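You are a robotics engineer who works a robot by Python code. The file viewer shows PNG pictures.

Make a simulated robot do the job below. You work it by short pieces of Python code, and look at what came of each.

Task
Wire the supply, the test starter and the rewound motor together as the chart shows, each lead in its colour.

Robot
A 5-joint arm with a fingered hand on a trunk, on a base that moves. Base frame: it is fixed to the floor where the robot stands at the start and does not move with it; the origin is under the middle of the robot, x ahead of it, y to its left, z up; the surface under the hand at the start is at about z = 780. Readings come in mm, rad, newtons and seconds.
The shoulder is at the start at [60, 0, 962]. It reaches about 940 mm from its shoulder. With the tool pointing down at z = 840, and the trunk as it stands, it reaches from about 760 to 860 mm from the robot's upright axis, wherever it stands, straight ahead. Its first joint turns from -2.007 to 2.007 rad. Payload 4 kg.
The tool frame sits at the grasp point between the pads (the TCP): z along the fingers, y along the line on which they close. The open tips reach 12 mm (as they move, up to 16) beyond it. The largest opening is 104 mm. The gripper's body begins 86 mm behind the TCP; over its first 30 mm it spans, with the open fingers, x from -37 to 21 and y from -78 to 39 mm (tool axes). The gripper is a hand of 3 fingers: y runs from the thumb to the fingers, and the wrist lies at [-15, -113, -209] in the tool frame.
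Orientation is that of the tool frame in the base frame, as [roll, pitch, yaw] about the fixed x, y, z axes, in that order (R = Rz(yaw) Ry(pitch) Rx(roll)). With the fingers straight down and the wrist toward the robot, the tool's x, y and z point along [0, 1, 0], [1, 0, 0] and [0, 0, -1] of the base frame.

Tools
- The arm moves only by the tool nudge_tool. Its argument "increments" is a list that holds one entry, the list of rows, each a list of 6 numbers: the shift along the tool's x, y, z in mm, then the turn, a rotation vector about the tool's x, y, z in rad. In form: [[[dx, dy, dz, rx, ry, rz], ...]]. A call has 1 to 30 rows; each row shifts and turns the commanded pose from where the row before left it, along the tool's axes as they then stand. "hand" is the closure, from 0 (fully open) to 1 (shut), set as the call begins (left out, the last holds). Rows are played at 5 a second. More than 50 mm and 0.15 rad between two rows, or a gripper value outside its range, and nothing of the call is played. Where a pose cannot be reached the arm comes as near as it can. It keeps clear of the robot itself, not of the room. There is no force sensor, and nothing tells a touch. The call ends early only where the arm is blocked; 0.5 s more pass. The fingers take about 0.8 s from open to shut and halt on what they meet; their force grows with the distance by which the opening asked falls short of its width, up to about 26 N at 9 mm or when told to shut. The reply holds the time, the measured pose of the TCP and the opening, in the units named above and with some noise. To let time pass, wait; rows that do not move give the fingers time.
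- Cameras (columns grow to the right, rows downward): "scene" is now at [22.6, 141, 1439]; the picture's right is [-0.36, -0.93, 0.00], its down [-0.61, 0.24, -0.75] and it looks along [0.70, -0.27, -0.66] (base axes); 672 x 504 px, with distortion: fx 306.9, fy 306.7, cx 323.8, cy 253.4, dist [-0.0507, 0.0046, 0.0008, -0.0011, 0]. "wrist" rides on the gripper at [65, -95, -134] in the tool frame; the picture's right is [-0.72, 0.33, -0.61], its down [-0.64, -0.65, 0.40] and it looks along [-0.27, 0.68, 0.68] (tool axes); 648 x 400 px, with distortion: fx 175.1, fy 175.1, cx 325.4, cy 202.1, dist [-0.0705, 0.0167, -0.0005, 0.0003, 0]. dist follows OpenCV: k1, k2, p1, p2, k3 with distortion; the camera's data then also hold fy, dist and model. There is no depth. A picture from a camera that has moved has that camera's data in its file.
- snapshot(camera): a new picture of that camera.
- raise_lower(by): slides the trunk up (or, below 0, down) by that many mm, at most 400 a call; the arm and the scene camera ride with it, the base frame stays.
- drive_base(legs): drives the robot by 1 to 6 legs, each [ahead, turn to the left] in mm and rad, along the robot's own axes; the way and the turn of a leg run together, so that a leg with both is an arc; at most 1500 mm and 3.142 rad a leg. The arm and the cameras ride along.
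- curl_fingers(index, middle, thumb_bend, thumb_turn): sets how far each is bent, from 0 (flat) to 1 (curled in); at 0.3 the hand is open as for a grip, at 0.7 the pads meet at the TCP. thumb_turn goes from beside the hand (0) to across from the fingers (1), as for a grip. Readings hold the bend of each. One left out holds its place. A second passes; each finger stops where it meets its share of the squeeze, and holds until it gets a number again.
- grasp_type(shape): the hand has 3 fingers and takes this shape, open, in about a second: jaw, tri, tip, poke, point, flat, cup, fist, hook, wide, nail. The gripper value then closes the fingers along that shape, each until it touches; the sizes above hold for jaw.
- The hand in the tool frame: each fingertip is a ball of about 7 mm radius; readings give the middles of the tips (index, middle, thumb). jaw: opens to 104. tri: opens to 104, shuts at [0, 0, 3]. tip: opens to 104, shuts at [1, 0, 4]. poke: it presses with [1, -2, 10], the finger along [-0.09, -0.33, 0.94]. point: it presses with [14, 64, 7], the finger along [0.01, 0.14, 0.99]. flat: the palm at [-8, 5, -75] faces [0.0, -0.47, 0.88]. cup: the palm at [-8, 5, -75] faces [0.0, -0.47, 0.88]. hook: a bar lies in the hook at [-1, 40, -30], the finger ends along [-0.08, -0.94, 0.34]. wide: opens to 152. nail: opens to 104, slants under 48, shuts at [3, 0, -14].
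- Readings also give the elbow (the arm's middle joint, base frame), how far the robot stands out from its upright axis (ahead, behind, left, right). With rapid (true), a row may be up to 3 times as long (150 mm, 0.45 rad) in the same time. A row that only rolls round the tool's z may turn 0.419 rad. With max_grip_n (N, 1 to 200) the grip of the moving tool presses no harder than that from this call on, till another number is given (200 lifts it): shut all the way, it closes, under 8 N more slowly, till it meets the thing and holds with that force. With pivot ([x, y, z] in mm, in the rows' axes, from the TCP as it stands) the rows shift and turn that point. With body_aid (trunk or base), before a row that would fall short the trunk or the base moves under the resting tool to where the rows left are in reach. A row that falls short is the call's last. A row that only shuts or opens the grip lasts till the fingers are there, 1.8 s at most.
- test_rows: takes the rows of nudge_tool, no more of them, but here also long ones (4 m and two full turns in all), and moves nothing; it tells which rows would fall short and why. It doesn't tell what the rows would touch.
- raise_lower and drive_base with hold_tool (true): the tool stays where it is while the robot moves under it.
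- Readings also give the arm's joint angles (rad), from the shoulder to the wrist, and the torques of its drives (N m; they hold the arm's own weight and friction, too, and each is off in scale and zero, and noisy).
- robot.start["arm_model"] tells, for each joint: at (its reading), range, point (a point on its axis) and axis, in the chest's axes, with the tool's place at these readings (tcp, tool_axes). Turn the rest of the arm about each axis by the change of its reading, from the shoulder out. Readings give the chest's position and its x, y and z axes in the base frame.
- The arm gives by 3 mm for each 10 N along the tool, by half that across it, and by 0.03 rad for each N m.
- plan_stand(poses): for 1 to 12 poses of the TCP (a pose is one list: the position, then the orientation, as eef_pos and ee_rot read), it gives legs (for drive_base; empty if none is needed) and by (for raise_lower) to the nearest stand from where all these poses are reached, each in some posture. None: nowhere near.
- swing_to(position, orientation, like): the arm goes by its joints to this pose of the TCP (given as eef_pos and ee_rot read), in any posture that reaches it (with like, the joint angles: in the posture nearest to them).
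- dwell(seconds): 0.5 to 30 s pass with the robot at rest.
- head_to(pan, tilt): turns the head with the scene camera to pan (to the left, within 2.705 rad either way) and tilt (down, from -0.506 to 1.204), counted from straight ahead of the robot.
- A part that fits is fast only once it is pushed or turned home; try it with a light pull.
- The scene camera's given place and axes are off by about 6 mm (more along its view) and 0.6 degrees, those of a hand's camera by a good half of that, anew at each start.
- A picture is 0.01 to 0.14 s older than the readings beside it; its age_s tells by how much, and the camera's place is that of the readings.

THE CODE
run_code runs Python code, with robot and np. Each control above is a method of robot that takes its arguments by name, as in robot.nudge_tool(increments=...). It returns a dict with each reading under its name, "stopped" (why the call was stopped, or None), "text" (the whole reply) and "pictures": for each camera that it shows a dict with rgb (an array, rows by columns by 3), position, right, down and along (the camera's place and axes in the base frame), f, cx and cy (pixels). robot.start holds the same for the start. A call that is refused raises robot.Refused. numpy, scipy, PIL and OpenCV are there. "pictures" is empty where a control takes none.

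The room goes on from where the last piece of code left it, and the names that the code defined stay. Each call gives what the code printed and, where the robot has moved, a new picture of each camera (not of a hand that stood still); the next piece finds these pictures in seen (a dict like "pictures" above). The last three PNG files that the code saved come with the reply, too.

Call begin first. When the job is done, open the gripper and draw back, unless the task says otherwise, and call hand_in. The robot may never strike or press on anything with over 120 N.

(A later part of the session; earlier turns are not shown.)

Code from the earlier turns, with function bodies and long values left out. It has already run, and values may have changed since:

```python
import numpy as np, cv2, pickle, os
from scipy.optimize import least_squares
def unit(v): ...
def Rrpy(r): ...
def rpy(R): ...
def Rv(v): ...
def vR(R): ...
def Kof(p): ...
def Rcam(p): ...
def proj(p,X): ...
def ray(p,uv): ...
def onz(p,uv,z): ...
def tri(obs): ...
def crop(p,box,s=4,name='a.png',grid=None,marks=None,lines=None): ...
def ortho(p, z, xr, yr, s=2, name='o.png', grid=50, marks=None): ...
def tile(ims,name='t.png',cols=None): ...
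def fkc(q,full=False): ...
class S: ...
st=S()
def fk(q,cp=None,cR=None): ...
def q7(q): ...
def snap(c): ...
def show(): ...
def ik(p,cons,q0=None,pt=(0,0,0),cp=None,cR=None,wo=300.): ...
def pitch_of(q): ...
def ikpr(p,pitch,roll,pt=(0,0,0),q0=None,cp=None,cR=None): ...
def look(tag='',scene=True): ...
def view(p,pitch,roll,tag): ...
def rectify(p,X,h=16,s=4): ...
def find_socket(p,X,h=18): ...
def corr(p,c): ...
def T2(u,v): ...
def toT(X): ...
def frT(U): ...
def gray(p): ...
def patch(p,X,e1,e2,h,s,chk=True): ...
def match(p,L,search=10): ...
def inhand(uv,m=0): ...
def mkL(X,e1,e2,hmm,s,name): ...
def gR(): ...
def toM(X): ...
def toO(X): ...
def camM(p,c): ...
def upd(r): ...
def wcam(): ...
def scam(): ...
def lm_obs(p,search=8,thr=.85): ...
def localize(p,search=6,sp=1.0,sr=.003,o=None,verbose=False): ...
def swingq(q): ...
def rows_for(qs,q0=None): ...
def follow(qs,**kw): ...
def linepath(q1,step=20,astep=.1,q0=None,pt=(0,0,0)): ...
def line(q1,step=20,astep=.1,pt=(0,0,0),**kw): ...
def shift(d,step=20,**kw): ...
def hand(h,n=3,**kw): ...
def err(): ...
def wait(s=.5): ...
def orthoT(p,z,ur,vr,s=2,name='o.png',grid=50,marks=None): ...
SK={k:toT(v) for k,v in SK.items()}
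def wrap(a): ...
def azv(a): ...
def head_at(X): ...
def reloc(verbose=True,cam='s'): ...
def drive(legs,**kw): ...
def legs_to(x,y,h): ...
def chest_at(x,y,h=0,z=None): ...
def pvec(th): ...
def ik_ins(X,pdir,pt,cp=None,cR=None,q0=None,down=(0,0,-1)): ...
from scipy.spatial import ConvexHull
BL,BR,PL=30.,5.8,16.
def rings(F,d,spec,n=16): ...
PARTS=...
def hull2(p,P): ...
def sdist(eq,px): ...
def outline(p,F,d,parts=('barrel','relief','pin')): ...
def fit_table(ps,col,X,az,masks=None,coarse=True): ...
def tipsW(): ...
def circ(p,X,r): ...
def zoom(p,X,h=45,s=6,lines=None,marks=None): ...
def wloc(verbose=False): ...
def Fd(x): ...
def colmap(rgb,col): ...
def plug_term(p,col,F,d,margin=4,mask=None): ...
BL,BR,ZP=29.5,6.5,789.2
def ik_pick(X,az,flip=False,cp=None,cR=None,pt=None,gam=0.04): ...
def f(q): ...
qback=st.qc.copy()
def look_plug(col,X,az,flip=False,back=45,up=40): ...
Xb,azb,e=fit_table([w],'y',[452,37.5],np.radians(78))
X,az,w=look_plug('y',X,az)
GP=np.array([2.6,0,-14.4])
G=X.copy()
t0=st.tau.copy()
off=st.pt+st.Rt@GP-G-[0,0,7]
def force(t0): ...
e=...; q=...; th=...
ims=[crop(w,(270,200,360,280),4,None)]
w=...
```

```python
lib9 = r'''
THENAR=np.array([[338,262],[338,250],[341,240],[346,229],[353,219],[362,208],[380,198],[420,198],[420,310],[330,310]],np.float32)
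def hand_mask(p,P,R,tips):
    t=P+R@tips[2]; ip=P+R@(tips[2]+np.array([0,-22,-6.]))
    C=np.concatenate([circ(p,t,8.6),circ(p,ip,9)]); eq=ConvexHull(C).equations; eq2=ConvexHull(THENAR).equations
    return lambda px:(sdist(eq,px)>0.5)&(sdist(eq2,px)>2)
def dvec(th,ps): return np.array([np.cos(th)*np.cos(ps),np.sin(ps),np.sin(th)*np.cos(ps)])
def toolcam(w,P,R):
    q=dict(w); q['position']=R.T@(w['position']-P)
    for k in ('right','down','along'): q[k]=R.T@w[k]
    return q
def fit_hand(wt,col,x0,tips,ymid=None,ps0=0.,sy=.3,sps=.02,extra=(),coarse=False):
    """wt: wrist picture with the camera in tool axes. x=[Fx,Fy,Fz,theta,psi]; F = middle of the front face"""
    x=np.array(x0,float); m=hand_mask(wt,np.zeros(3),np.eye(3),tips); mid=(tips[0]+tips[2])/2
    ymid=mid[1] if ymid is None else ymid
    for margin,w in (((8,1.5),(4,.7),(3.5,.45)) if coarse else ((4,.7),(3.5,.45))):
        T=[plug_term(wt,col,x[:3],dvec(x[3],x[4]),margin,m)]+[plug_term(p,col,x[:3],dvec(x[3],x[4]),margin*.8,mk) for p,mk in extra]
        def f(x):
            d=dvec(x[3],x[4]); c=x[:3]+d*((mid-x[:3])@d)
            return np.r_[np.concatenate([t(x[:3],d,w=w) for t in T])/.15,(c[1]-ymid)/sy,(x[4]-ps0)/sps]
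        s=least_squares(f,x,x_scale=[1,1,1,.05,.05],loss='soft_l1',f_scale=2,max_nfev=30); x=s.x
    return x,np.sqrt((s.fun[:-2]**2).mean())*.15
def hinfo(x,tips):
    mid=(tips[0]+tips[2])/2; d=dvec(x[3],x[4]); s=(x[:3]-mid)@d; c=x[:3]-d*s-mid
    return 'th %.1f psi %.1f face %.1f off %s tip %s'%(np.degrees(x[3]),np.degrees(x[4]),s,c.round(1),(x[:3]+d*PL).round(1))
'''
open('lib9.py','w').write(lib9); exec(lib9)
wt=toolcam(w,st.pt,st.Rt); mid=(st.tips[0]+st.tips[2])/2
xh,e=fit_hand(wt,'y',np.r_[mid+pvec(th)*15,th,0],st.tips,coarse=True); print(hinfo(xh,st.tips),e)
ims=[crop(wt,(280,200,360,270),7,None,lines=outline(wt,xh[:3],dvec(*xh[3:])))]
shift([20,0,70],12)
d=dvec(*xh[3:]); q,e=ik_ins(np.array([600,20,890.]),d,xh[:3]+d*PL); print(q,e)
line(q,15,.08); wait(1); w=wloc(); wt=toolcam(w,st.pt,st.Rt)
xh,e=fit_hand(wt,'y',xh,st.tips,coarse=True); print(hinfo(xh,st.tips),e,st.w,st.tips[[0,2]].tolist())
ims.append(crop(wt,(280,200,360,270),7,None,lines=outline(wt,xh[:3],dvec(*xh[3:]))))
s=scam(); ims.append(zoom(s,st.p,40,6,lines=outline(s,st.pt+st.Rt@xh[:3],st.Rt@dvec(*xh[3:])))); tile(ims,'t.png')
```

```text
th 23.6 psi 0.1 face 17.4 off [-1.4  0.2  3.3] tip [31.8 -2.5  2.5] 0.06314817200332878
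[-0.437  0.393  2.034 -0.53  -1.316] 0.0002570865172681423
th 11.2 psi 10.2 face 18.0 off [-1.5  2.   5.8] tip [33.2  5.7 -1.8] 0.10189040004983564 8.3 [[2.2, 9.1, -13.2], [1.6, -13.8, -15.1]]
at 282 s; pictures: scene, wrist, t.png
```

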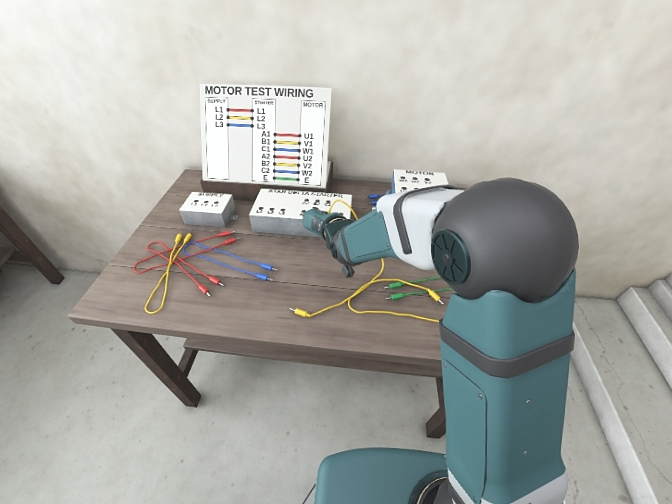

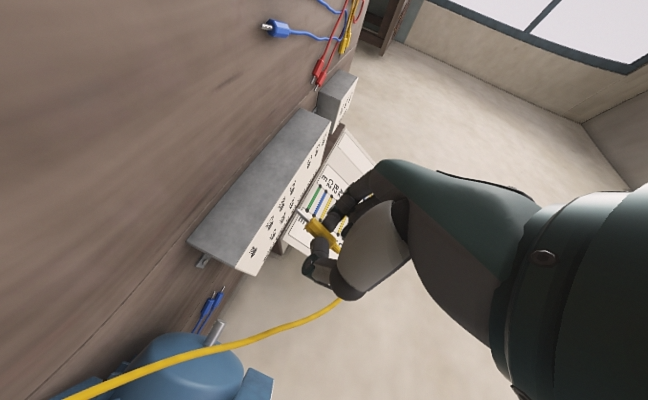

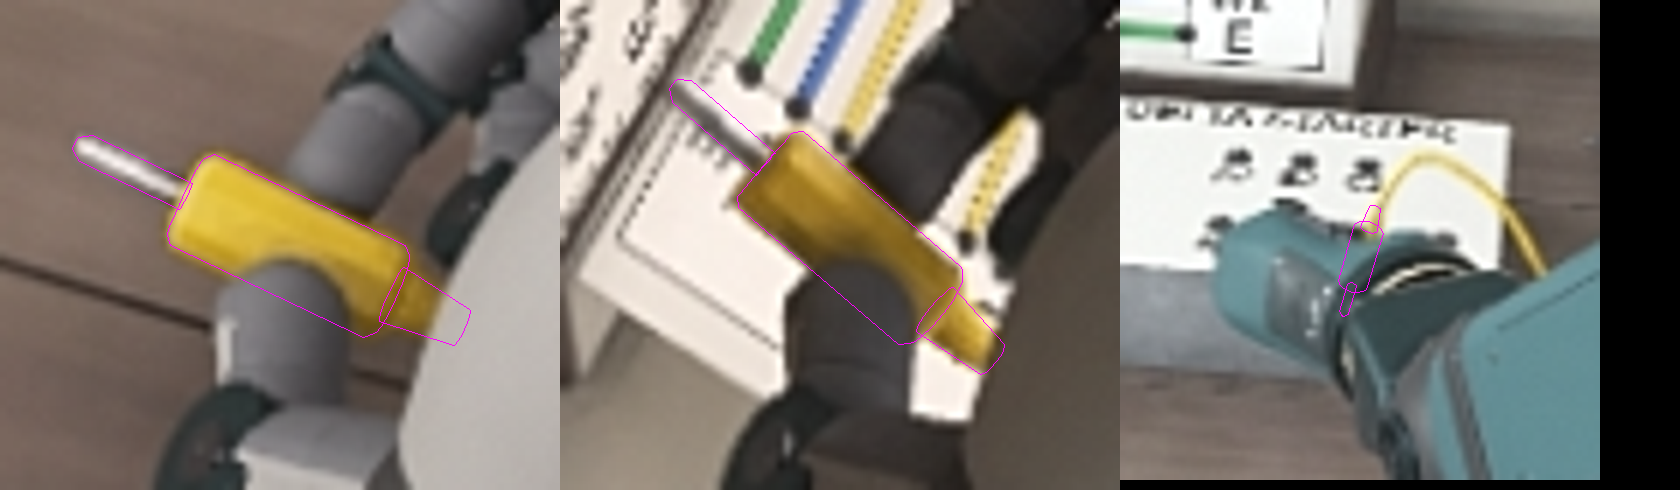

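```python
shift([-20,0,-25],10); wait(); ims=[]
for f_ in (5,10,16,26):
    hand(1.0,6,max_grip_n=f_); w=wloc(); wt=toolcam(w,st.pt,st.Rt)
    xh,e=fit_hand(wt,'y',xh,st.tips); print(f_,hinfo(xh,st.tips),round(e,3),st.w,st.tips[[0,2]].tolist(),st.r['bend'])
    ims.append(crop(wt,(280,195,360,275),5,None,lines=outline(wt,xh[:3],dvec(*xh[3:]))))
    if st.w<4: break
tile(ims,'t.png')
```

```text
5 th 11.6 psi 11.1 face 17.4 off [-2.4  5.3  6.5] tip [31.9  8.6 -1.3] 0.145 8.4 [[2.2, 9.1, -13.2], [2.1, -15.3, -15.6]] [0.75, 0.97, 0.5, 1.0]
10 th 12.1 psi 10.1 face 16.8 off [-2.2  5.   6. ] tip [32.5  8.  -1.7] 0.138 6.9 [[3.6, 8.7, -13.2], [2.7, -14.2, -15.7]] [0.75, 0.98, 0.5, 1.0]
16 th 12.2 psi 9.9 face 16.8 off [-2.2  5.   5.9] tip [32.6  7.9 -1.7] 0.151 7.0 [[3.6, 8.7, -13.2], [2.7, -14.2, -15.7]] [0.75, 1.0, 0.5, 1.0]
26 th 13.6 psi 7.8 face 16.2 off [-2.6  5.9  7.3] tip [32.3  8.   1. ] 0.16 5.5 [[5.0, 8.3, -13.2], [2.8, -12.8, -14.5]] [0.75, 1.0, 0.5, 1.0]
at 293 s; pictures: scene, wrist, t.png
```

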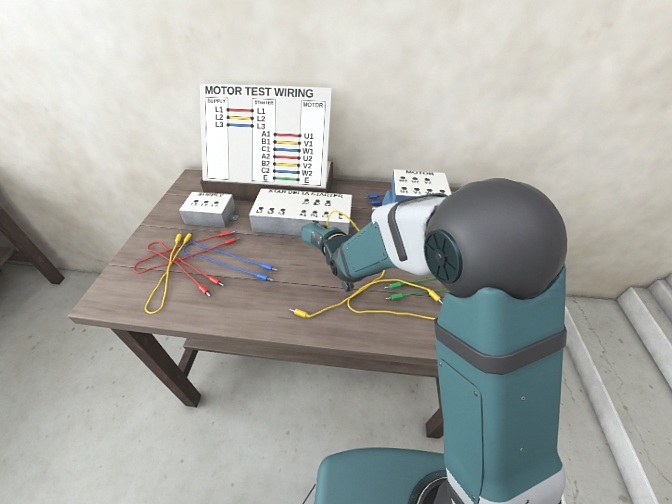

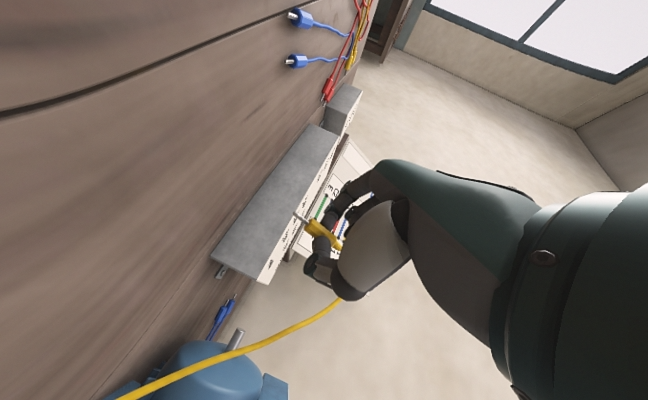

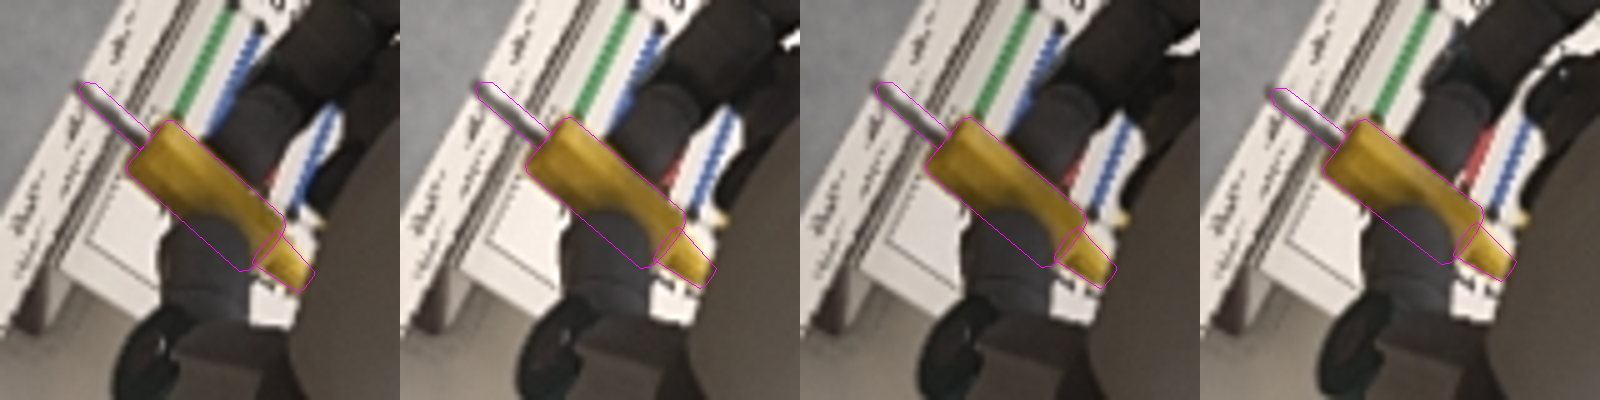

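```python
lib10 = r'''
from scipy.ndimage import map_coordinates, gaussian_filter1d
def seg_samples(v,step=1.2):
    out=[]; c=v.mean(0); L=np.r_[v,v[:1]]; s=np.r_[0,np.cumsum(np.linalg.norm(np.diff(L,axis=0),axis=1))]
    t=np.arange(0,s[-1],step); P=lambda t:np.c_[np.interp(t%s[-1],s,L[:,0]),np.interp(t%s[-1],s,L[:,1])]
    p=P(t); tg=P(t+.7)-P(t-.7); n=np.c_[tg[:,1],-tg[:,0]]; n/=np.linalg.norm(n,axis=1,keepdims=True)
    n*=np.sign(((p-c)*n).sum(1))[:,None]; return p,n
def edge_pts(p,col,F,d,mask=None,rng=2.5,parts=('barrel','relief'),gmin=.18):
    V=colmap(p['rgb'],col); Hs={k:hull2(p,rings(F,d,PARTS[k],24)) for k in ('barrel','relief','cable')}; out={}
    t=np.arange(-rng-1,rng+1.01,.25); H,Wd=V.shape
    ins=np.array([F-d*s for s in np.linspace(3,BL-3,12)]); u=proj(p,ins); ref=np.percentile(map_coordinates(V,[u[:,1],u[:,0]],order=1),75)
    for k in parts:
        P,N=seg_samples(Hs[k][0]); ok=(P[:,0]>4)&(P[:,0]<Wd-5)&(P[:,1]>4)&(P[:,1]<H-5)
        for j in Hs:
            if j!=k: ok&=sdist(Hs[j][1],P)>(1.2 if k=='barrel' or j=='barrel' else .2)
        if mask is not None: ok&=mask(P)&mask(P-N*1.5)&mask(P+N*1.0)
        P=P[ok]; N=N[ok]
        if not len(P): continue
        Q=P[:,None]+N[:,None]*t[None,:,None]; pr=map_coordinates(V,[Q[...,1],Q[...,0]],order=3,mode='nearest')
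        g=-gaussian_filter1d(pr,1.5,axis=1,order=1)*4; gw=g*np.exp(-(t/(rng*1.2))**2/2); gw[:,:4]=-1e9; gw[:,-4:]=-1e9; i=gw.argmax(1); E=[]
        for a in range(len(P)):
            b=i[a]
            while 1<b<len(t)-2 and g[a,b+1]>g[a,b]: b+=1
            while 1<b<len(t)-2 and g[a,b-1]>g[a,b]: b-=1
            if b<3 or b>len(t)-4 or g[a,b]<gmin*ref: continue
            if pr[a,min(b+7,len(t)-1)]>.55*pr[a,max(b-6,0)]+5: continue
            dd=.5*(g[a,b-1]-g[a,b+1])/(g[a,b-1]-2*g[a,b]+g[a,b+1]-1e-9); E.append(P[a]+N[a]*(t[b]+dd*.25))
        if E: out[k]=np.array(E)
    return out
def edge_res(p,E,F,d,parts=None):
    parts=parts or PARTS
    r=[sdist(hull2(p,rings(F,d,parts[k],24))[1],E[k])*(1 if k=='barrel' else .6) for k in E]
    return np.concatenate(r) if r else np.zeros(0)
def fit_hand(wt,col,x0,tips,ps0=0.,sy=.3,sps=.04,extra=(),coarse=False,dy=0.,tipw=None):
    x=np.array(x0,float); m=hand_mask(wt,np.zeros(3),np.eye(3),tips); mid=(tips[0]+tips[2])/2; V=[(wt,m)]+list(extra)
    for rng in ((6,4,2.5,1.8) if coarse else (3,1.8,1.8)):
        Es=[edge_pts(p,col,x[:3],dvec(x[3],x[4]),mk,rng) for p,mk in V]
        def f(x):
            d=dvec(x[3],x[4]); c=x[:3]+d*((mid-x[:3])@d); r=[edge_res(p,E,x[:3],d)/(.4*rng/1.8) for (p,_),E in zip(V,Es)]
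            pri=[(c[1]-mid[1]-dy)/sy*2,(x[4]-ps0)/sps*2]
            return np.concatenate(r),np.array(pri)
        def g(x):
            r,pr=f(x); r=np.sign(r)*np.sqrt(np.log1p(r*r)); 
            if tipw is not None: pr=np.r_[pr,(x[:3]+dvec(x[3],x[4])*PL-tipw[0])@tipw[1]/.2*2]
            return np.r_[r,pr]
        x=least_squares(g,x,x_scale=[1,1,1,.05,.05],max_nfev=25).x
    r,_=f(x); st.E=Es
    return x,float(np.median(abs(r))*.4),len(r)
def hview(wt,x,s=6,marks=None):
    mk=[] if marks is None else list(marks)
    im=crop(wt,(272,185,356,269),s,None,lines=outline(wt,x[:3],dvec(x[3],x[4])),marks=mk); return im
'''
open('lib10.py','w').write(lib10); exec(lib10)
for sps in (.02,.1,1):
    x,e,n=fit_hand(wt,'y',xh,st.tips,coarse=True,sps=sps); print(sps,hinfo(x,st.tips),e,n)
crop(wt,(280,195,360,275),10,'a.png',lines=outline(wt,x[:3],dvec(*x[3:])),marks=np.concatenate(list(st.E[0].values())))
s=scam(); crop(s,(270,180,470,340),5,'b.png')
```

```text
0.02 th -0.4 psi 0.0 face 16.1 off [-0.   0.  -0.1] tip [ 36.   -2.2 -14.2] 0.17612506241664327 48
0.1 th 4.0 psi 3.2 face 15.6 off [ 0.   0.  -0.1] tip [ 35.4  -0.5 -11.7] 0.17493864755158484 48
1 th 12.7 psi 9.3 face 15.8 off [ 0.  0. -0.] tip [34.5  2.9 -7. ] 0.20441852107544634 45
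at 293 s; pictures: a.png, b.png
```

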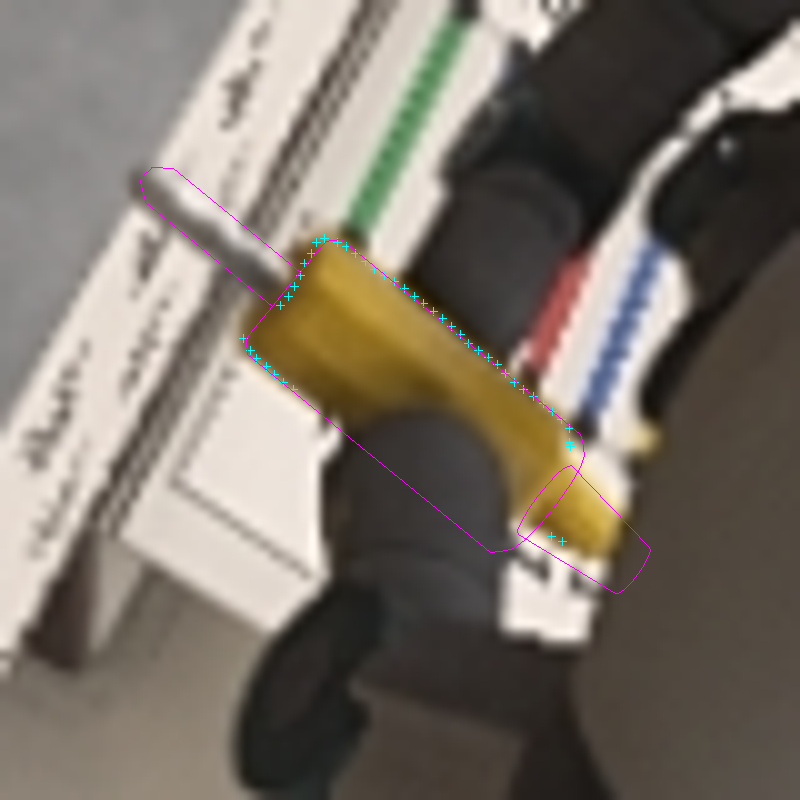

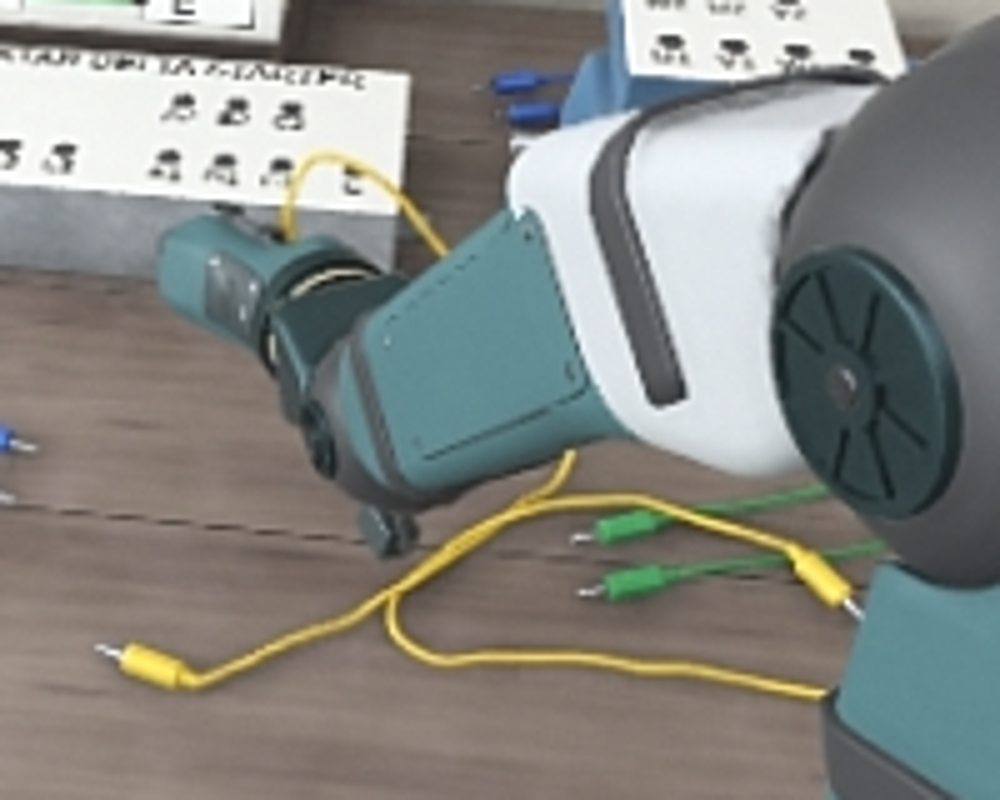

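```python
lib11 = r'''
def edge_fine(p,E,F,d,parts=('barrel','relief','pin'),mask=None,half=1.6):
    """colour-vector edges next to the model outline"""
    if '_f' not in p: p['_f']=[cv2.GaussianBlur(p['rgb'][...,c].astype(np.float32),(0,0),.3) for c in range(3)]
    Hs={k:hull2(p,rings(F,d,PARTS[k],24)) for k in ('barrel','relief','cable','pin')}; out={}; H,Wd=p['rgb'].shape[:2]
    t=np.arange(-3,3.01,.125)
    for k in parts:
        P,N=seg_samples(Hs[k][0],1.0); ok=(P[:,0]>4)&(P[:,0]<Wd-5)&(P[:,1]>4)&(P[:,1]<H-5)
        for j in Hs:
            if j!=k: ok&=sdist(Hs[j][1],P)>(.8 if k=='barrel' or j=='barrel' else .2)
        if mask is not None: ok&=mask(P)&mask(P-N*1.5)&mask(P+N*1.0)
        P=P[ok]; N=N[ok]
        if not len(P): continue
        Q=P[:,None]+N[:,None]*t[None,:,None]; pr=np.stack([map_coordinates(c,[Q[...,1],Q[...,0]],order=3,mode='nearest',prefilter=False) for c in p['_f']],-1)
        g=np.linalg.norm(np.gradient(pr,axis=1),axis=2)*8; o=[]
        for a in range(len(P)):
            gg=g[a]; loc=[b for b in range(2,len(t)-2) if gg[b]>=gg[b-1] and gg[b]>gg[b+1] and abs(t[b])<half and gg[b]>12]
            if not loc: continue
            b=max(loc,key=lambda b:gg[b]*np.exp(-t[b]**2/2/1.0)); dd=.5*(gg[b-1]-gg[b+1])/(gg[b-1]-2*gg[b]+gg[b+1]-1e-9)
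            o.append(P[a]+N[a]*(t[b]+dd*.125))
        if o: out[k]=np.array(o)
    return out
def fit_hand(wt,col,x0,tips,ps0=0.,sy=.3,sps=.04,extra=(),coarse=False,dy=0.,tipw=None,fine=True):
    x=np.array(x0,float); m=hand_mask(wt,np.zeros(3),np.eye(3),tips); mid=(tips[0]+tips[2])/2; V=[(wt,m)]+list(extra)
    for rng in ((6,4,2.5,1.8) if coarse else (3,1.8))+((0,0) if fine else ()):
        if rng: Es=[edge_pts(p,col,x[:3],dvec(x[3],x[4]),mk,rng) for p,mk in V]; sc=.4*rng/1.8
        else: Es=[edge_fine(p,None,x[:3],dvec(x[3],x[4]),('barrel','relief'),mk) for p,mk in V]; sc=.35
        def f(x):
            d=dvec(x[3],x[4]); c=x[:3]+d*((mid-x[:3])@d); r=[edge_res(p,E,x[:3],d)/sc for (p,_),E in zip(V,Es)]
            return np.concatenate(r),np.array([(c[1]-mid[1]-dy)/sy*2,(x[4]-ps0)/sps*2])
        def g(x):
            r,pr=f(x); r=np.sign(r)*np.sqrt(np.log1p(r*r))
            if tipw is not None: pr=np.r_[pr,(x[:3]+dvec(x[3],x[4])*PL-tipw[0])@tipw[1]/.2*2]
            return np.r_[r,pr]
        x=least_squares(g,x,x_scale=[1,1,1,.05,.05],max_nfev=25).x
    r,_=f(x); st.E=Es
    return x,float(np.median(abs(r))*sc),len(r)
'''
open('lib11.py','w').write(lib11); exec(lib11)
for sps in (.02,1):
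    x,e,n=fit_hand(wt,'y',xh,st.tips,coarse=True,sps=sps); print(sps,hinfo(x,st.tips),e,n)
wt_a=wt; xh=x
q,e=ikpr([560,20,930],2.75,-0.1); print(q,e); line(q,15,.08); wait(1); head_at(st.p+[100,0,0])
w=wloc(); wt=toolcam(w,st.pt,st.Rt); s,n=localize(scam(),verbose=True); stl=toolcam(s,st.pt,st.Rt)
xh,e,n=fit_hand(wt,'y',xh,st.tips,coarse=True,sps=.02); print(hinfo(xh,st.tips),e,n,st.w,st.tips.tolist()); print(unit(stl['position']),np.linalg.norm(stl['position']))
tile([hview(wt,xh,7),zoom(stl,xh[:3],25,12,lines=outline(stl,xh[:3],dvec(*xh[3:])))])
```

```text
0.02 th 1.2 psi -0.1 face 16.9 off [ 0.   0.  -0.3] tip [ 36.8  -2.3 -13.5] 0.1274822004388536 60
1 th 3.1 psi 1.3 face 16.8 off [ 0.   0.  -0.3] tip [ 36.6  -1.5 -12.4] 0.12241088370497621 62
[-0.403  0.487  1.423  0.84  -0.1  ] 1.4210854715202004e-13
loc n 53 res 0.09 dpos [ 0.371 -0.843  0.809] drot [0.233 0.979 0.628]
th -3.0 psi 0.2 face 18.2 off [-0.   0.1 -0.7] tip [ 38.3  -3.3 -16.4] 0.13326802542519545 65 5.1 [[5.0, 7.3, -12.9], [-9.1, -2.9, -57.8], [3.3, -14.2, -14.9]]
[ 0.265 -0.835 -0.482] 764.2123366581105
at 301 s; pictures: scene, wrist, t.png
```

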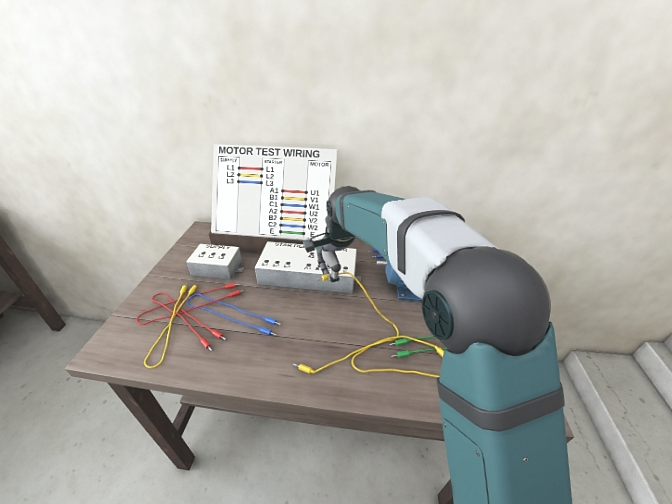

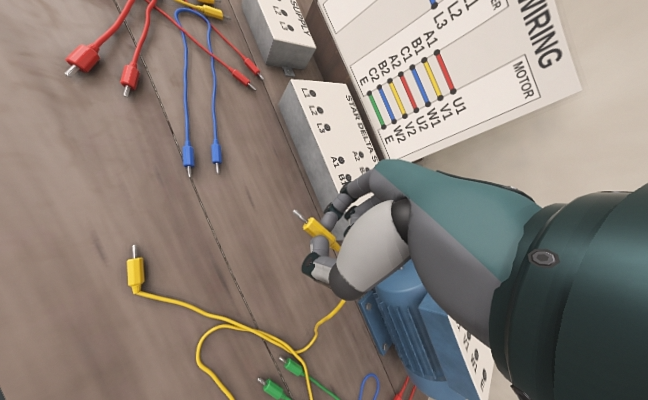

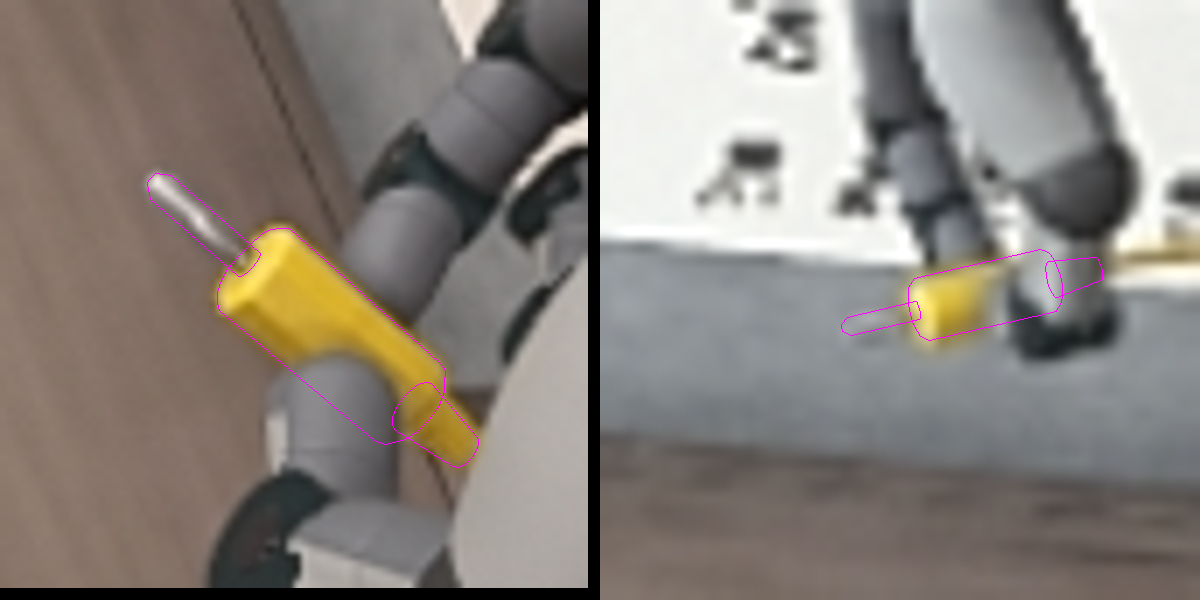

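```python
def hfit(col,x,coarse=False,pr=True,**kw):
    w=wloc(); wt=toolcam(w,st.pt,st.Rt); x,e,n=fit_hand(wt,col,x,st.tips,coarse=coarse,**kw)
    if pr: print(hinfo(x,st.tips),round(e,2),n,'w',st.w)
    st.wl=w; st.wt=wt; return x
for i in range(4):
    wait(5); xh=hfit('y',xh,sps=.02)
```

```text
th -3.0 psi 0.2 face 18.2 off [-0.   0.1 -0.7] tip [ 38.3  -3.3 -16.3] 0.14 65 w 5.1
th -2.8 psi 0.1 face 16.3 off [0.  0.1 0.2] tip [ 38.5  -2.7 -15.3] 0.09 63 w 5.0
th -2.8 psi 0.1 face 16.4 off [0.  0.1 0.1] tip [ 38.6  -2.7 -15.4] 0.1 63 w 5.0
th -11.6 psi 0.6 face 18.8 off [-0.  0. -0.] tip [ 38.3  -2.5 -20.8] 0.19 65 w 5.0
at 322 s; pictures: scene, wrist
```

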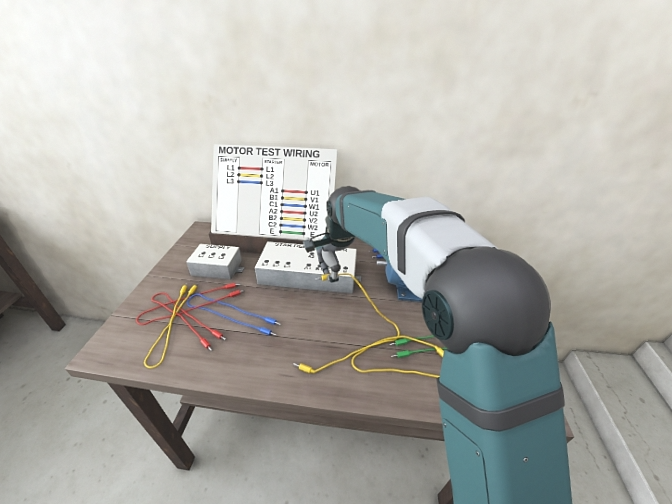

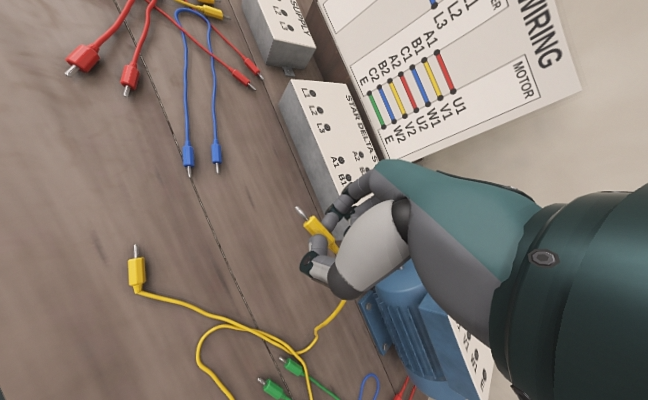

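```python
print(st.tips.tolist(),st.r['bend'])
def force(t0,pt=None):
    pt=GP if pt is None else pt
    p,R,P,A=fkc(st.q,True); J=np.array([np.cross(A[i],p+R@pt-P[i]) for i in range(5)])/1000
    Wt=np.array([1,1,1.3,2,2]); return -st.cR@np.linalg.lstsq(J*Wt[:,None],(st.tau-t0)*Wt,rcond=None)[0]
hand(1.0,4,max_grip_n=5)
az=np.radians(74); G=np.array([540,-10,790.])
q,th,e=ik_pick(G+[0,0,40],az); print(np.degrees(th)); line(q,15); wait(); xh=hfit('y',xh,True,sps=.02); t0=st.tau.copy()
for dz in (20,12,6,2):
    q,th,e=ik_pick(G+[0,0,dz],az); line(q,4); wait(); xh=hfit('y',xh,True,sps=.02); print(dz,force(t0).round(1))
hand(.76,5); shift([0,0,25],8)
X,az,w=look_plug('y',G,az)
```

```text
[[2.7, 8.4, -12.6], [-9.1, -2.9, -57.8], [5.9, -14.2, -15.0]] [0.75, 1.0, 0.5, 1.0]
33.87793792351098
th -2.7 psi 0.1 face 18.2 off [ 0.2 -0.1  3.9] tip [ 38.1  -2.5 -11.5] 0.1 63 w 5.1
th 2.2 psi 0.1 face 17.6 off [-0.2 -0.1  4.6] tip [37.1 -2.5 -8.5] 0.11 61 w 5.7
20 [ 1.4  0.9 -1. ]
th 5.9 psi 0.0 face 17.0 off [-0.4 -0.1  3.6] tip [36.2 -2.6 -7.4] 0.13 59 w 5.7
12 [ 1.7  0.7 -1.1]
th 10.0 psi -0.0 face 18.7 off [-0.2 -0.   1.3] tip [37.6 -2.5 -7.1] 0.06 60 w 5.8
6 [ 2.   1.  -1.5]
th 20.9 psi -0.1 face 18.4 off [-1.2 -0.1  3.3] tip [34.6 -2.6  1.1] 0.11 59 w 6.1
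2 [ 3.5  1.4 -2.9]
plug [516.016 -16.298 789.2  ] 39.5 rms 0.308
at 342 s; pictures: scene, wrist
```

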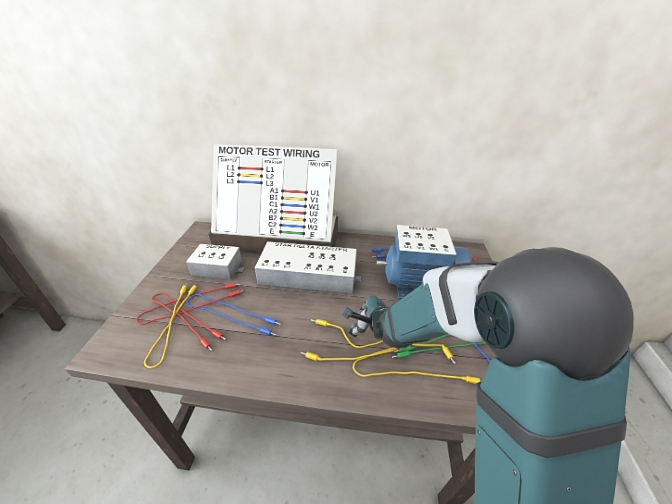

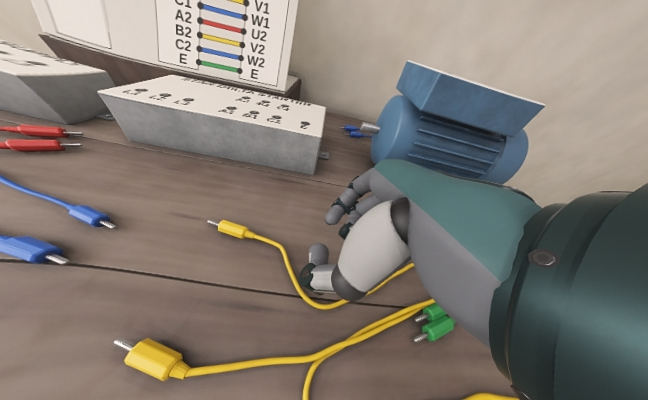

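```python
lib12 = r'''
THR=dict(y=60,r=70,b=45,g=30)
def find_plugs(p,col,X,rad=90):
    s=1.5; g=(np.arange(int(2*rad*s))-rad*s)/s; A,B=np.meshgrid(g,g,indexing='ij')
    P=np.stack([X[0]+A,X[1]+B,np.full_like(A,ZP)],-1); uv=proj(p,P).astype(np.float32)
    c=(P-p['position'])@Rcam(p); uv[(c[...,2]<=0)|(np.hypot(c[...,0],c[...,1])>2.6*c[...,2])]=-10
    V=cv2.remap(colmap(p['rgb'],col),uv[...,0],uv[...,1],cv2.INTER_LINEAR); M=np.clip((V-THR[col]*.6)/THR[col],0,1)
    k=(np.arange(91)-45)/s; a,b=np.meshgrid(k,k,indexing='ij'); best=np.full(M.shape,-9.); ba=np.zeros(M.shape)
    for az in np.radians(np.arange(0,360,10)):
        u=a*np.cos(az)+b*np.sin(az); v=-a*np.sin(az)+b*np.cos(az)
        bar=(abs(u)<14)&(abs(v)<6); rel=(u<-16)&(u>-28)&(abs(v)<2.5); pin=(u>18)&(u<29)&(abs(v)<4); side=(abs(u)<14)&(abs(v)>11)&(abs(v)<15)
        K=bar/bar.sum()+.25*rel/rel.sum()-.4*pin/pin.sum()-.4*side/side.sum()
        C=cv2.filter2D(M,-1,K.astype(np.float32),borderType=cv2.BORDER_CONSTANT); m=C>best; best[m]=C[m]; ba[m]=az
    out=[]
    while best.max()>.72:
        i,j=np.unravel_index(best.argmax(),best.shape); out.append((P[i,j].copy(),ba[i,j],best[i,j])); best[np.hypot(A-A[i,j],B-B[i,j])<22]=-9
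    return sorted(out,key=lambda o:np.linalg.norm(o[0][:2]-X[:2]))
def locate(p,col,X,rad=70,pr=True):
    c=find_plugs(p,col,np.array(X,float),rad)
    if not c: raise RuntimeError('no plug found')
    X,az,e=fit_table([p],col,c[0][0],c[0][1],coarse=False)
    if pr: print('plug',X[:2].round(1),np.degrees(wrap(az)).round(1),'rms',round(e,3),'others',[(o[0][:2].round().tolist(),int(np.degrees(wrap(o[1])))) for o in c[1:]])
    return X,wrap(az),e
def look_plug(col,X,az,flip=False,back=45,up=40,step=20):
    q,th,e=ik_pick(X-azv(az)*back+[0,0,up],az,flip); assert e<1,(q,e); line(q,step); wait(); w=wloc()
    X,az,e=locate(w,col,X); return X,az,w
def force(t0,pt=None):
    pt=GP if pt is None else pt
    p,R,P,A=fkc(st.q,True); J=np.array([np.cross(A[i],p+R@pt-P[i]) for i in range(5)])/1000
    Wt=np.array([1,1,1.3,2,2]); return -st.cR@np.linalg.lstsq(J*Wt[:,None],(st.tau-t0)*Wt,rcond=None)[0]
def gpw(): return st.pt+st.Rt@GP
def grab(col,X,az,flip=False,back=0.,N=5,zc=787.5,lift=16):
    G=X-azv(az)*back; G[2]=790.
    q,th,e=ik_pick(G+[0,0,25],az,flip); assert e<1; line(q)
    q,th,e=ik_pick(G+[0,0,5],az,flip); line(q,8); wait(); t0=st.tau.copy(); wloc(); off=gpw()-G-[0,0,5]
    q,th,e=ik_pick(np.r_[G[:2]-off[:2]*.5,zc],az,flip); line(q,3); wait(); w0=wloc(); F=force(t0)
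    print('theta %.0f'%np.degrees(th),'at',(gpw()-G).round(1),'F',F.round(1))
    if gpw()[2]>789.6 and F[2]<4:
        shift([0,0,-1.5]); wait(); w0=wloc(); print(' at',(gpw()-G).round(1),'F',force(t0).round(1))
    hand(1.0,6,max_grip_n=N); shift([0,0,lift],8); wait()
    mid=(st.tips[0]+st.tips[2])/2
    if st.w<4: print('EMPTY',st.w); return None
    return hfit(col,np.r_[mid+pvec(th)*(BL/2+back),th,0],True,sps=.02)
'''
open('lib12.py','w').write(lib12); exec(lib12)
X,az,e=locate(w,'y',[550,50,ZP])
X,az,w=look_plug('y',X,az)
print(ik_pick(X,az))
```

```text
plug [541.4  41.8] 80.4 rms 0.06 others [([540.0, 21.0], -90)]
plug [541.2  41.7] 80.2 rms 0.05 others [([539.0, 21.0], -90)]
(array([-0.416,  0.561,  2.059, -0.338,  0.772]), np.float64(0.5571402294395162), np.float64(0.00015681653279161565))
at 344 s; pictures: scene, wrist
```

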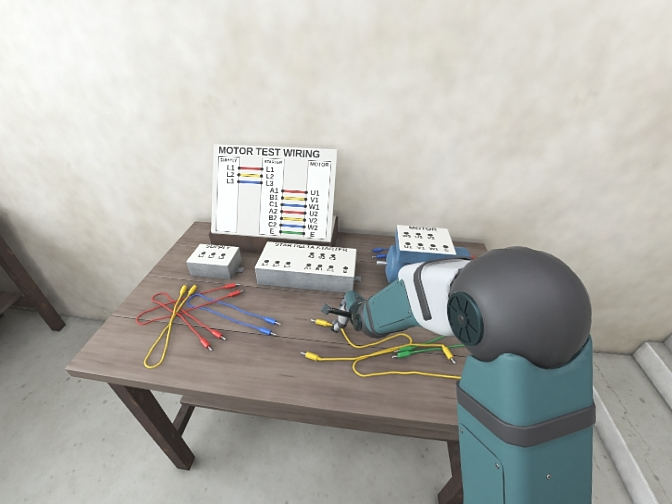

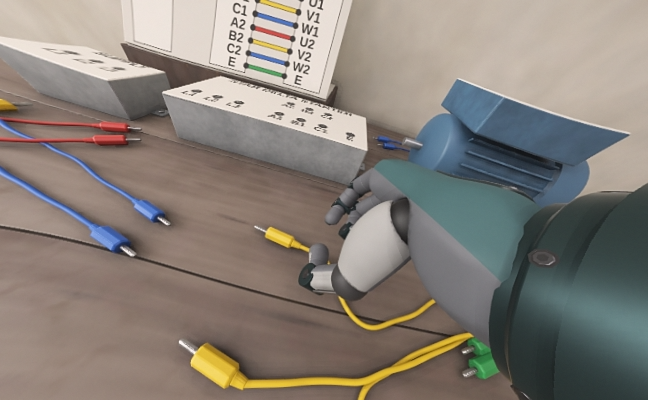

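```python
xh=grab('y',X,az,back=5); ims=[hview(st.wt,xh,4)]; print(st.tips[[0,2]].tolist())
hand(1.0,5,max_grip_n=14); xh=hfit('y',xh,sps=.02); ims.append(hview(st.wt,xh,4)); print(st.tips[[0,2]].tolist())
shift([10,0,40],10); wait(); xh=hfit('y',xh,True,sps=.02); ims.append(hview(st.wt,xh,4))
d=dvec(*xh[3:]); q,e=ik_ins(np.array([590,20,850.]),d,xh[:3]+d*PL); print(q,e)
P=linepath(q,15,.08); n=len(P)
for k in range(4):
    follow(P[k*n//4:(k+1)*n//4]); wait(); xh=hfit('y',xh,True,sps=.02); ims.append(hview(st.wt,xh,4))
wait(8); xh=hfit('y',xh,True,sps=.02); ims.append(hview(st.wt,xh,4)); print(st.tips[[0,2]].tolist())
tile(ims,'t.png',4)
```

```text
theta 31 at [ 1.3 -0.2 -0.6] F [ 0.2 -0.8  2.6]
th 37.2 psi -0.2 face 19.6 off [-2.  -0.   2.6] tip [29.9 -4.6 10. ] 0.08 63 w 8.0
[[4.2, 8.0, -13.3], [2.8, -16.8, -14.9]]
th 30.5 psi -0.2 face 19.9 off [-2.2 -0.1  3.7] tip [31.8 -2.6  8.5] 0.1 63 w 4.2
[[3.2, 8.5, -12.0], [2.8, -13.4, -14.8]]
th 28.8 psi -0.1 face 18.5 off [-2.3 -0.1  4.2] tip [30.9 -2.6  7.5] 0.12 61 w 4.2
[-0.443  0.436  2.054 -0.527 -1.25 ] 0.0003240279894655551
th 27.7 psi -0.0 face 19.9 off [-1.4 -0.   2.6] tip [33.4 -2.5  5.9] 0.09 62 w 4.2
th 16.6 psi -0.0 face 18.5 off [-1.7 -0.   5.6] tip [34.  -2.6  1.9] 0.22 62 w 4.4
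th 17.2 psi -0.1 face 16.7 off [-1.3 -0.1  4.3] tip [32.5 -2.7  0.4] 0.27 59 w 4.4
th 16.0 psi -0.1 face 17.0 off [-0.8 -0.   2.7] tip [34.3 -2.8 -1.8] 0.21 57 w 4.4
th 8.5 psi -0.0 face 17.1 off [-0.4 -0.1  2.6] tip [35.8 -3.5 -6. ] 0.24 62 w 4.7
[[3.3, 7.3, -12.5], [3.6, -14.2, -14.5]]
at 373 s; pictures: scene, wrist, t.png
```

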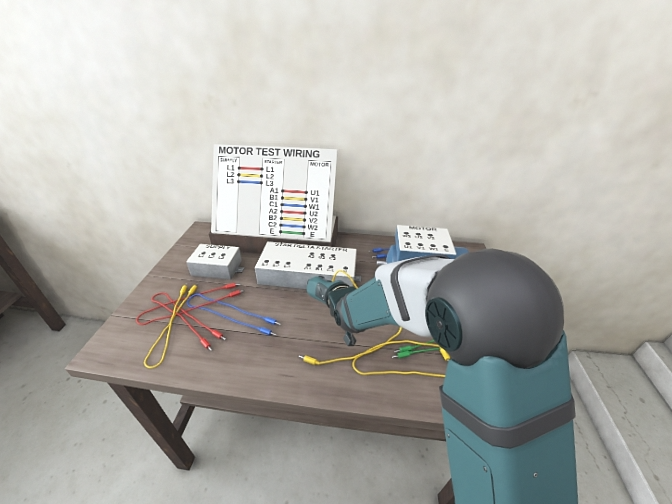

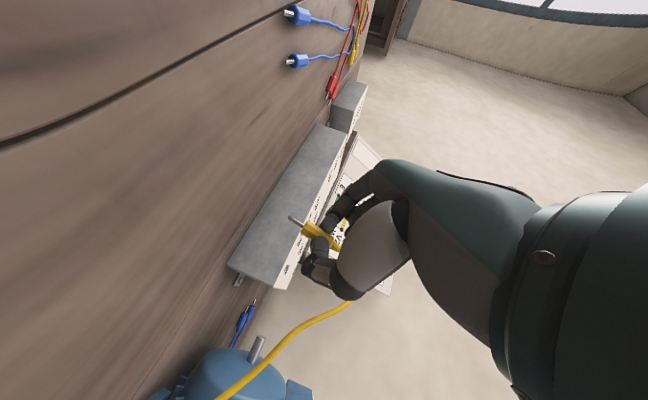

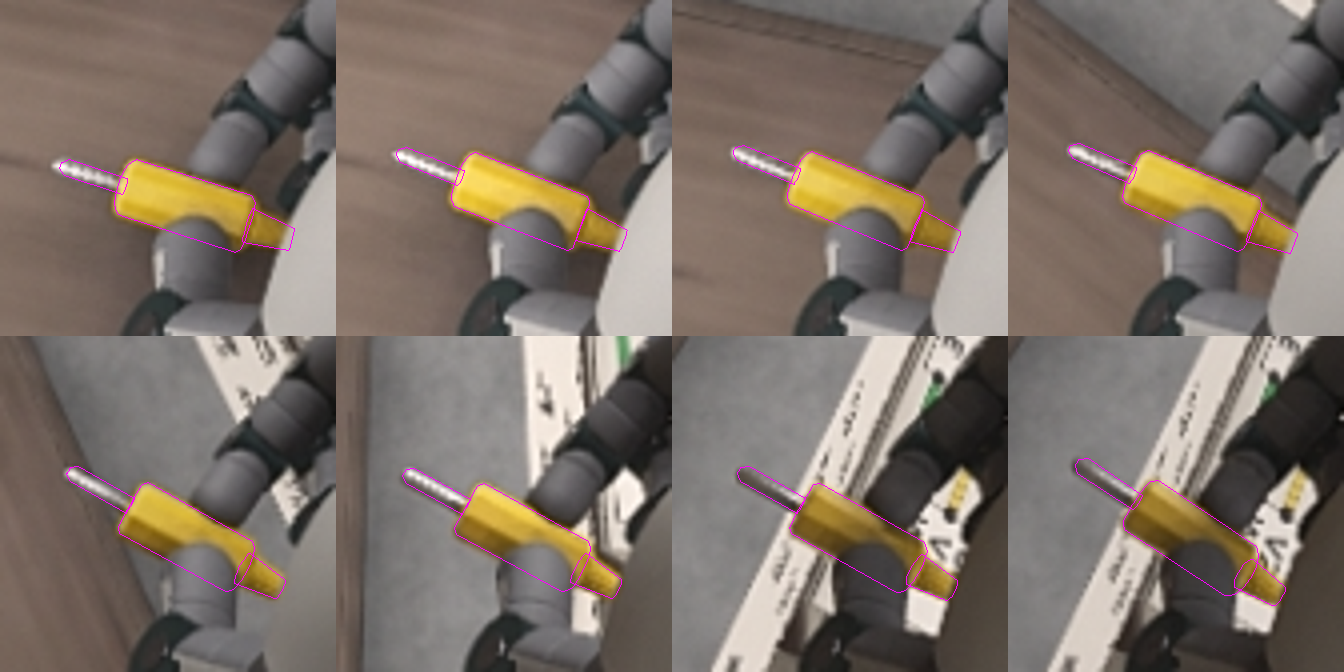

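```python
def tipT(x): return x[:3]+dvec(x[3],x[4])*PL
def tipW(x): return st.pt+st.Rt@tipT(x)
def sview(x,S,s=6,h=42):
    w=st.wl; F=st.pt+st.Rt@x[:3]; d=st.Rt@dvec(x[3],x[4]); t=np.linspace(0,2*np.pi,30); ring=lambda r:proj(w,S+r*np.c_[np.cos(t),np.sin(t),0*t])
    u=proj(w,F+d*8).round(); return crop(w,(u[0]-h,u[1]-h,u[0]+h,u[1]+h),s,None,lines=outline(w,F,d)+[ring(2.3)],marks=[proj(w,S)])
S_=SK['B2']; thh=np.radians(20)
shift([0,0,55],12)
q,e=ik_ins(S_+[-60,0,40],pvec(thh),tipT(xh)); line(q,12); 
q,e=ik_ins(S_+[0,0,14],pvec(thh),tipT(xh)); print(q,e); line(q,10); wait(2); 
xh=hfit('y',xh,True,sps=.02); print(st.nl,tipW(xh)-S_, st.Rt@dvec(*xh[3:]))
head_at(S_); s,n=localize(scam())
tile([sview(xh,S_,8),zoom(s,S_,42,8,lines=outline(s,st.pt+st.Rt@xh[:3],st.Rt@dvec(*xh[3:])))])
```

```text
[-0.403  0.865  1.309 -0.326 -1.355] 0.00021637584102609085
th 12.3 psi -0.1 face 19.8 off [-0.6 -0.   2.7] tip [37.4 -3.7 -3.7] 0.12 63 w 5.1
8 [ 1.569 -0.276 14.151] [-0.124  0.033 -0.992]
at 383 s; pictures: scene, wrist, t.png
```

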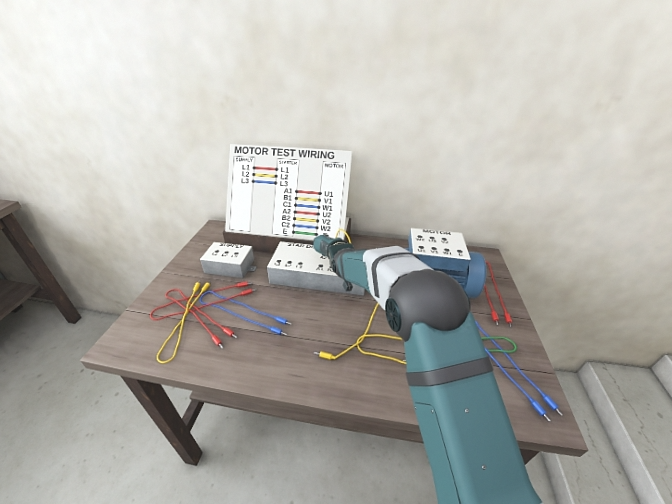

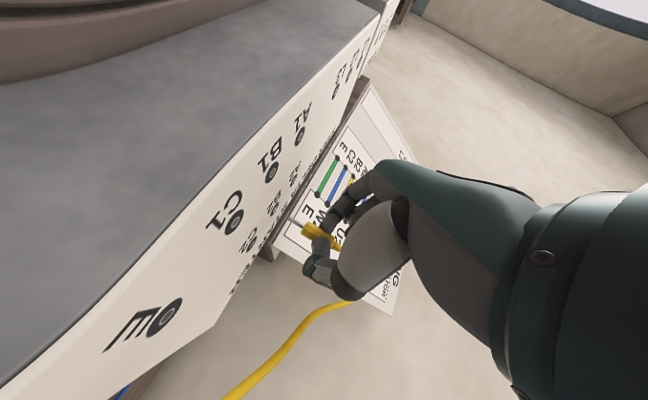

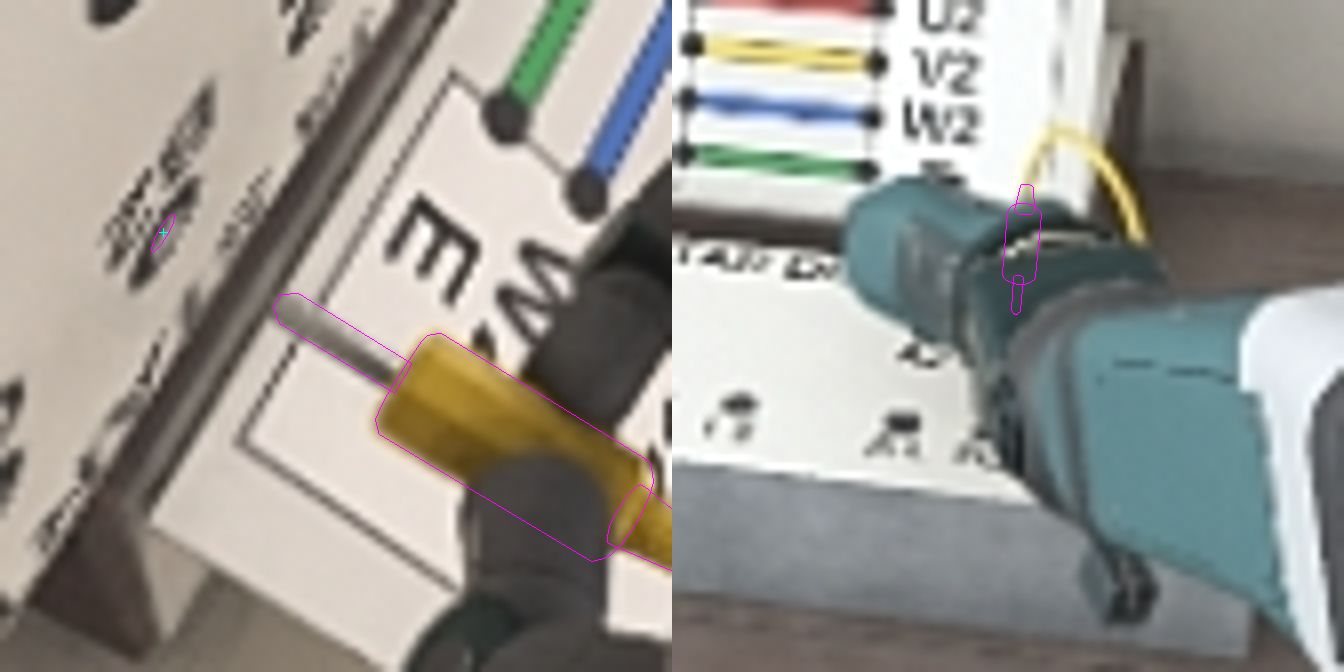

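```python
ims=[]
for zt in (6,3,3):
    dlt=S_+[0,0,zt]-tipW(xh); shift(dlt,4); wait(); xh=hfit('y',xh,sps=.02); print(st.nl,(tipW(xh)-S_).round(1))
ims.append(sview(xh,S_,5)); t0=st.tau.copy()
for i in range(3):
    shift([0,0,-2.2]); wait(); xh=hfit('y',xh,sps=.02); F=force(t0); print(st.nl,(tipW(xh)-S_).round(1),'F',F.round(1)); ims.append(sview(xh,S_,5))
    if F[2]>3: break
tile(ims,'t.png',4)
```

```text
th 12.1 psi 0.0 face 19.0 off [-0.   0.1  0. ] tip [37.3 -3.5 -6.7] 0.13 63 w 5.1
4 [-0.8 -0.6  6.6]
th 11.6 psi -0.1 face 19.1 off [-0.7 -0.   3.3] tip [36.7 -3.7 -3.7] 0.11 65 w 5.1
5 [2.1 1.  2.1]
th 12.0 psi -0.1 face 17.4 off [-0.6 -0.   2.8] tip [35.  -3.7 -4.3] 0.09 60 w 5.1
6 [-0.4 -0.7  3.1]
th 12.1 psi -0.1 face 19.2 off [-0.8 -0.1  3.6] tip [36.6 -3.7 -3. ] 0.15 63 w 5.1
None [-0.2 -1.  -1.4] F [ 0.8  0.1 -0.4]
th 12.0 psi -0.1 face 18.9 off [-1.  -0.   4.8] tip [36.7 -3.3 -2.2] 0.17 62 w 5.1
3 [ 2.1  0.6 -0.9] F [ 0.7  0.2 -0.2]
th 10.6 psi -0.0 face 16.4 off [-0.5 -0.   2.6] tip [35.  -3.3 -5.6] 0.13 60 w 5.3
6 [-1.4  0.  -2.4] F [1.3 0.9 0.5]
at 390 s; pictures: scene, wrist, t.png
```

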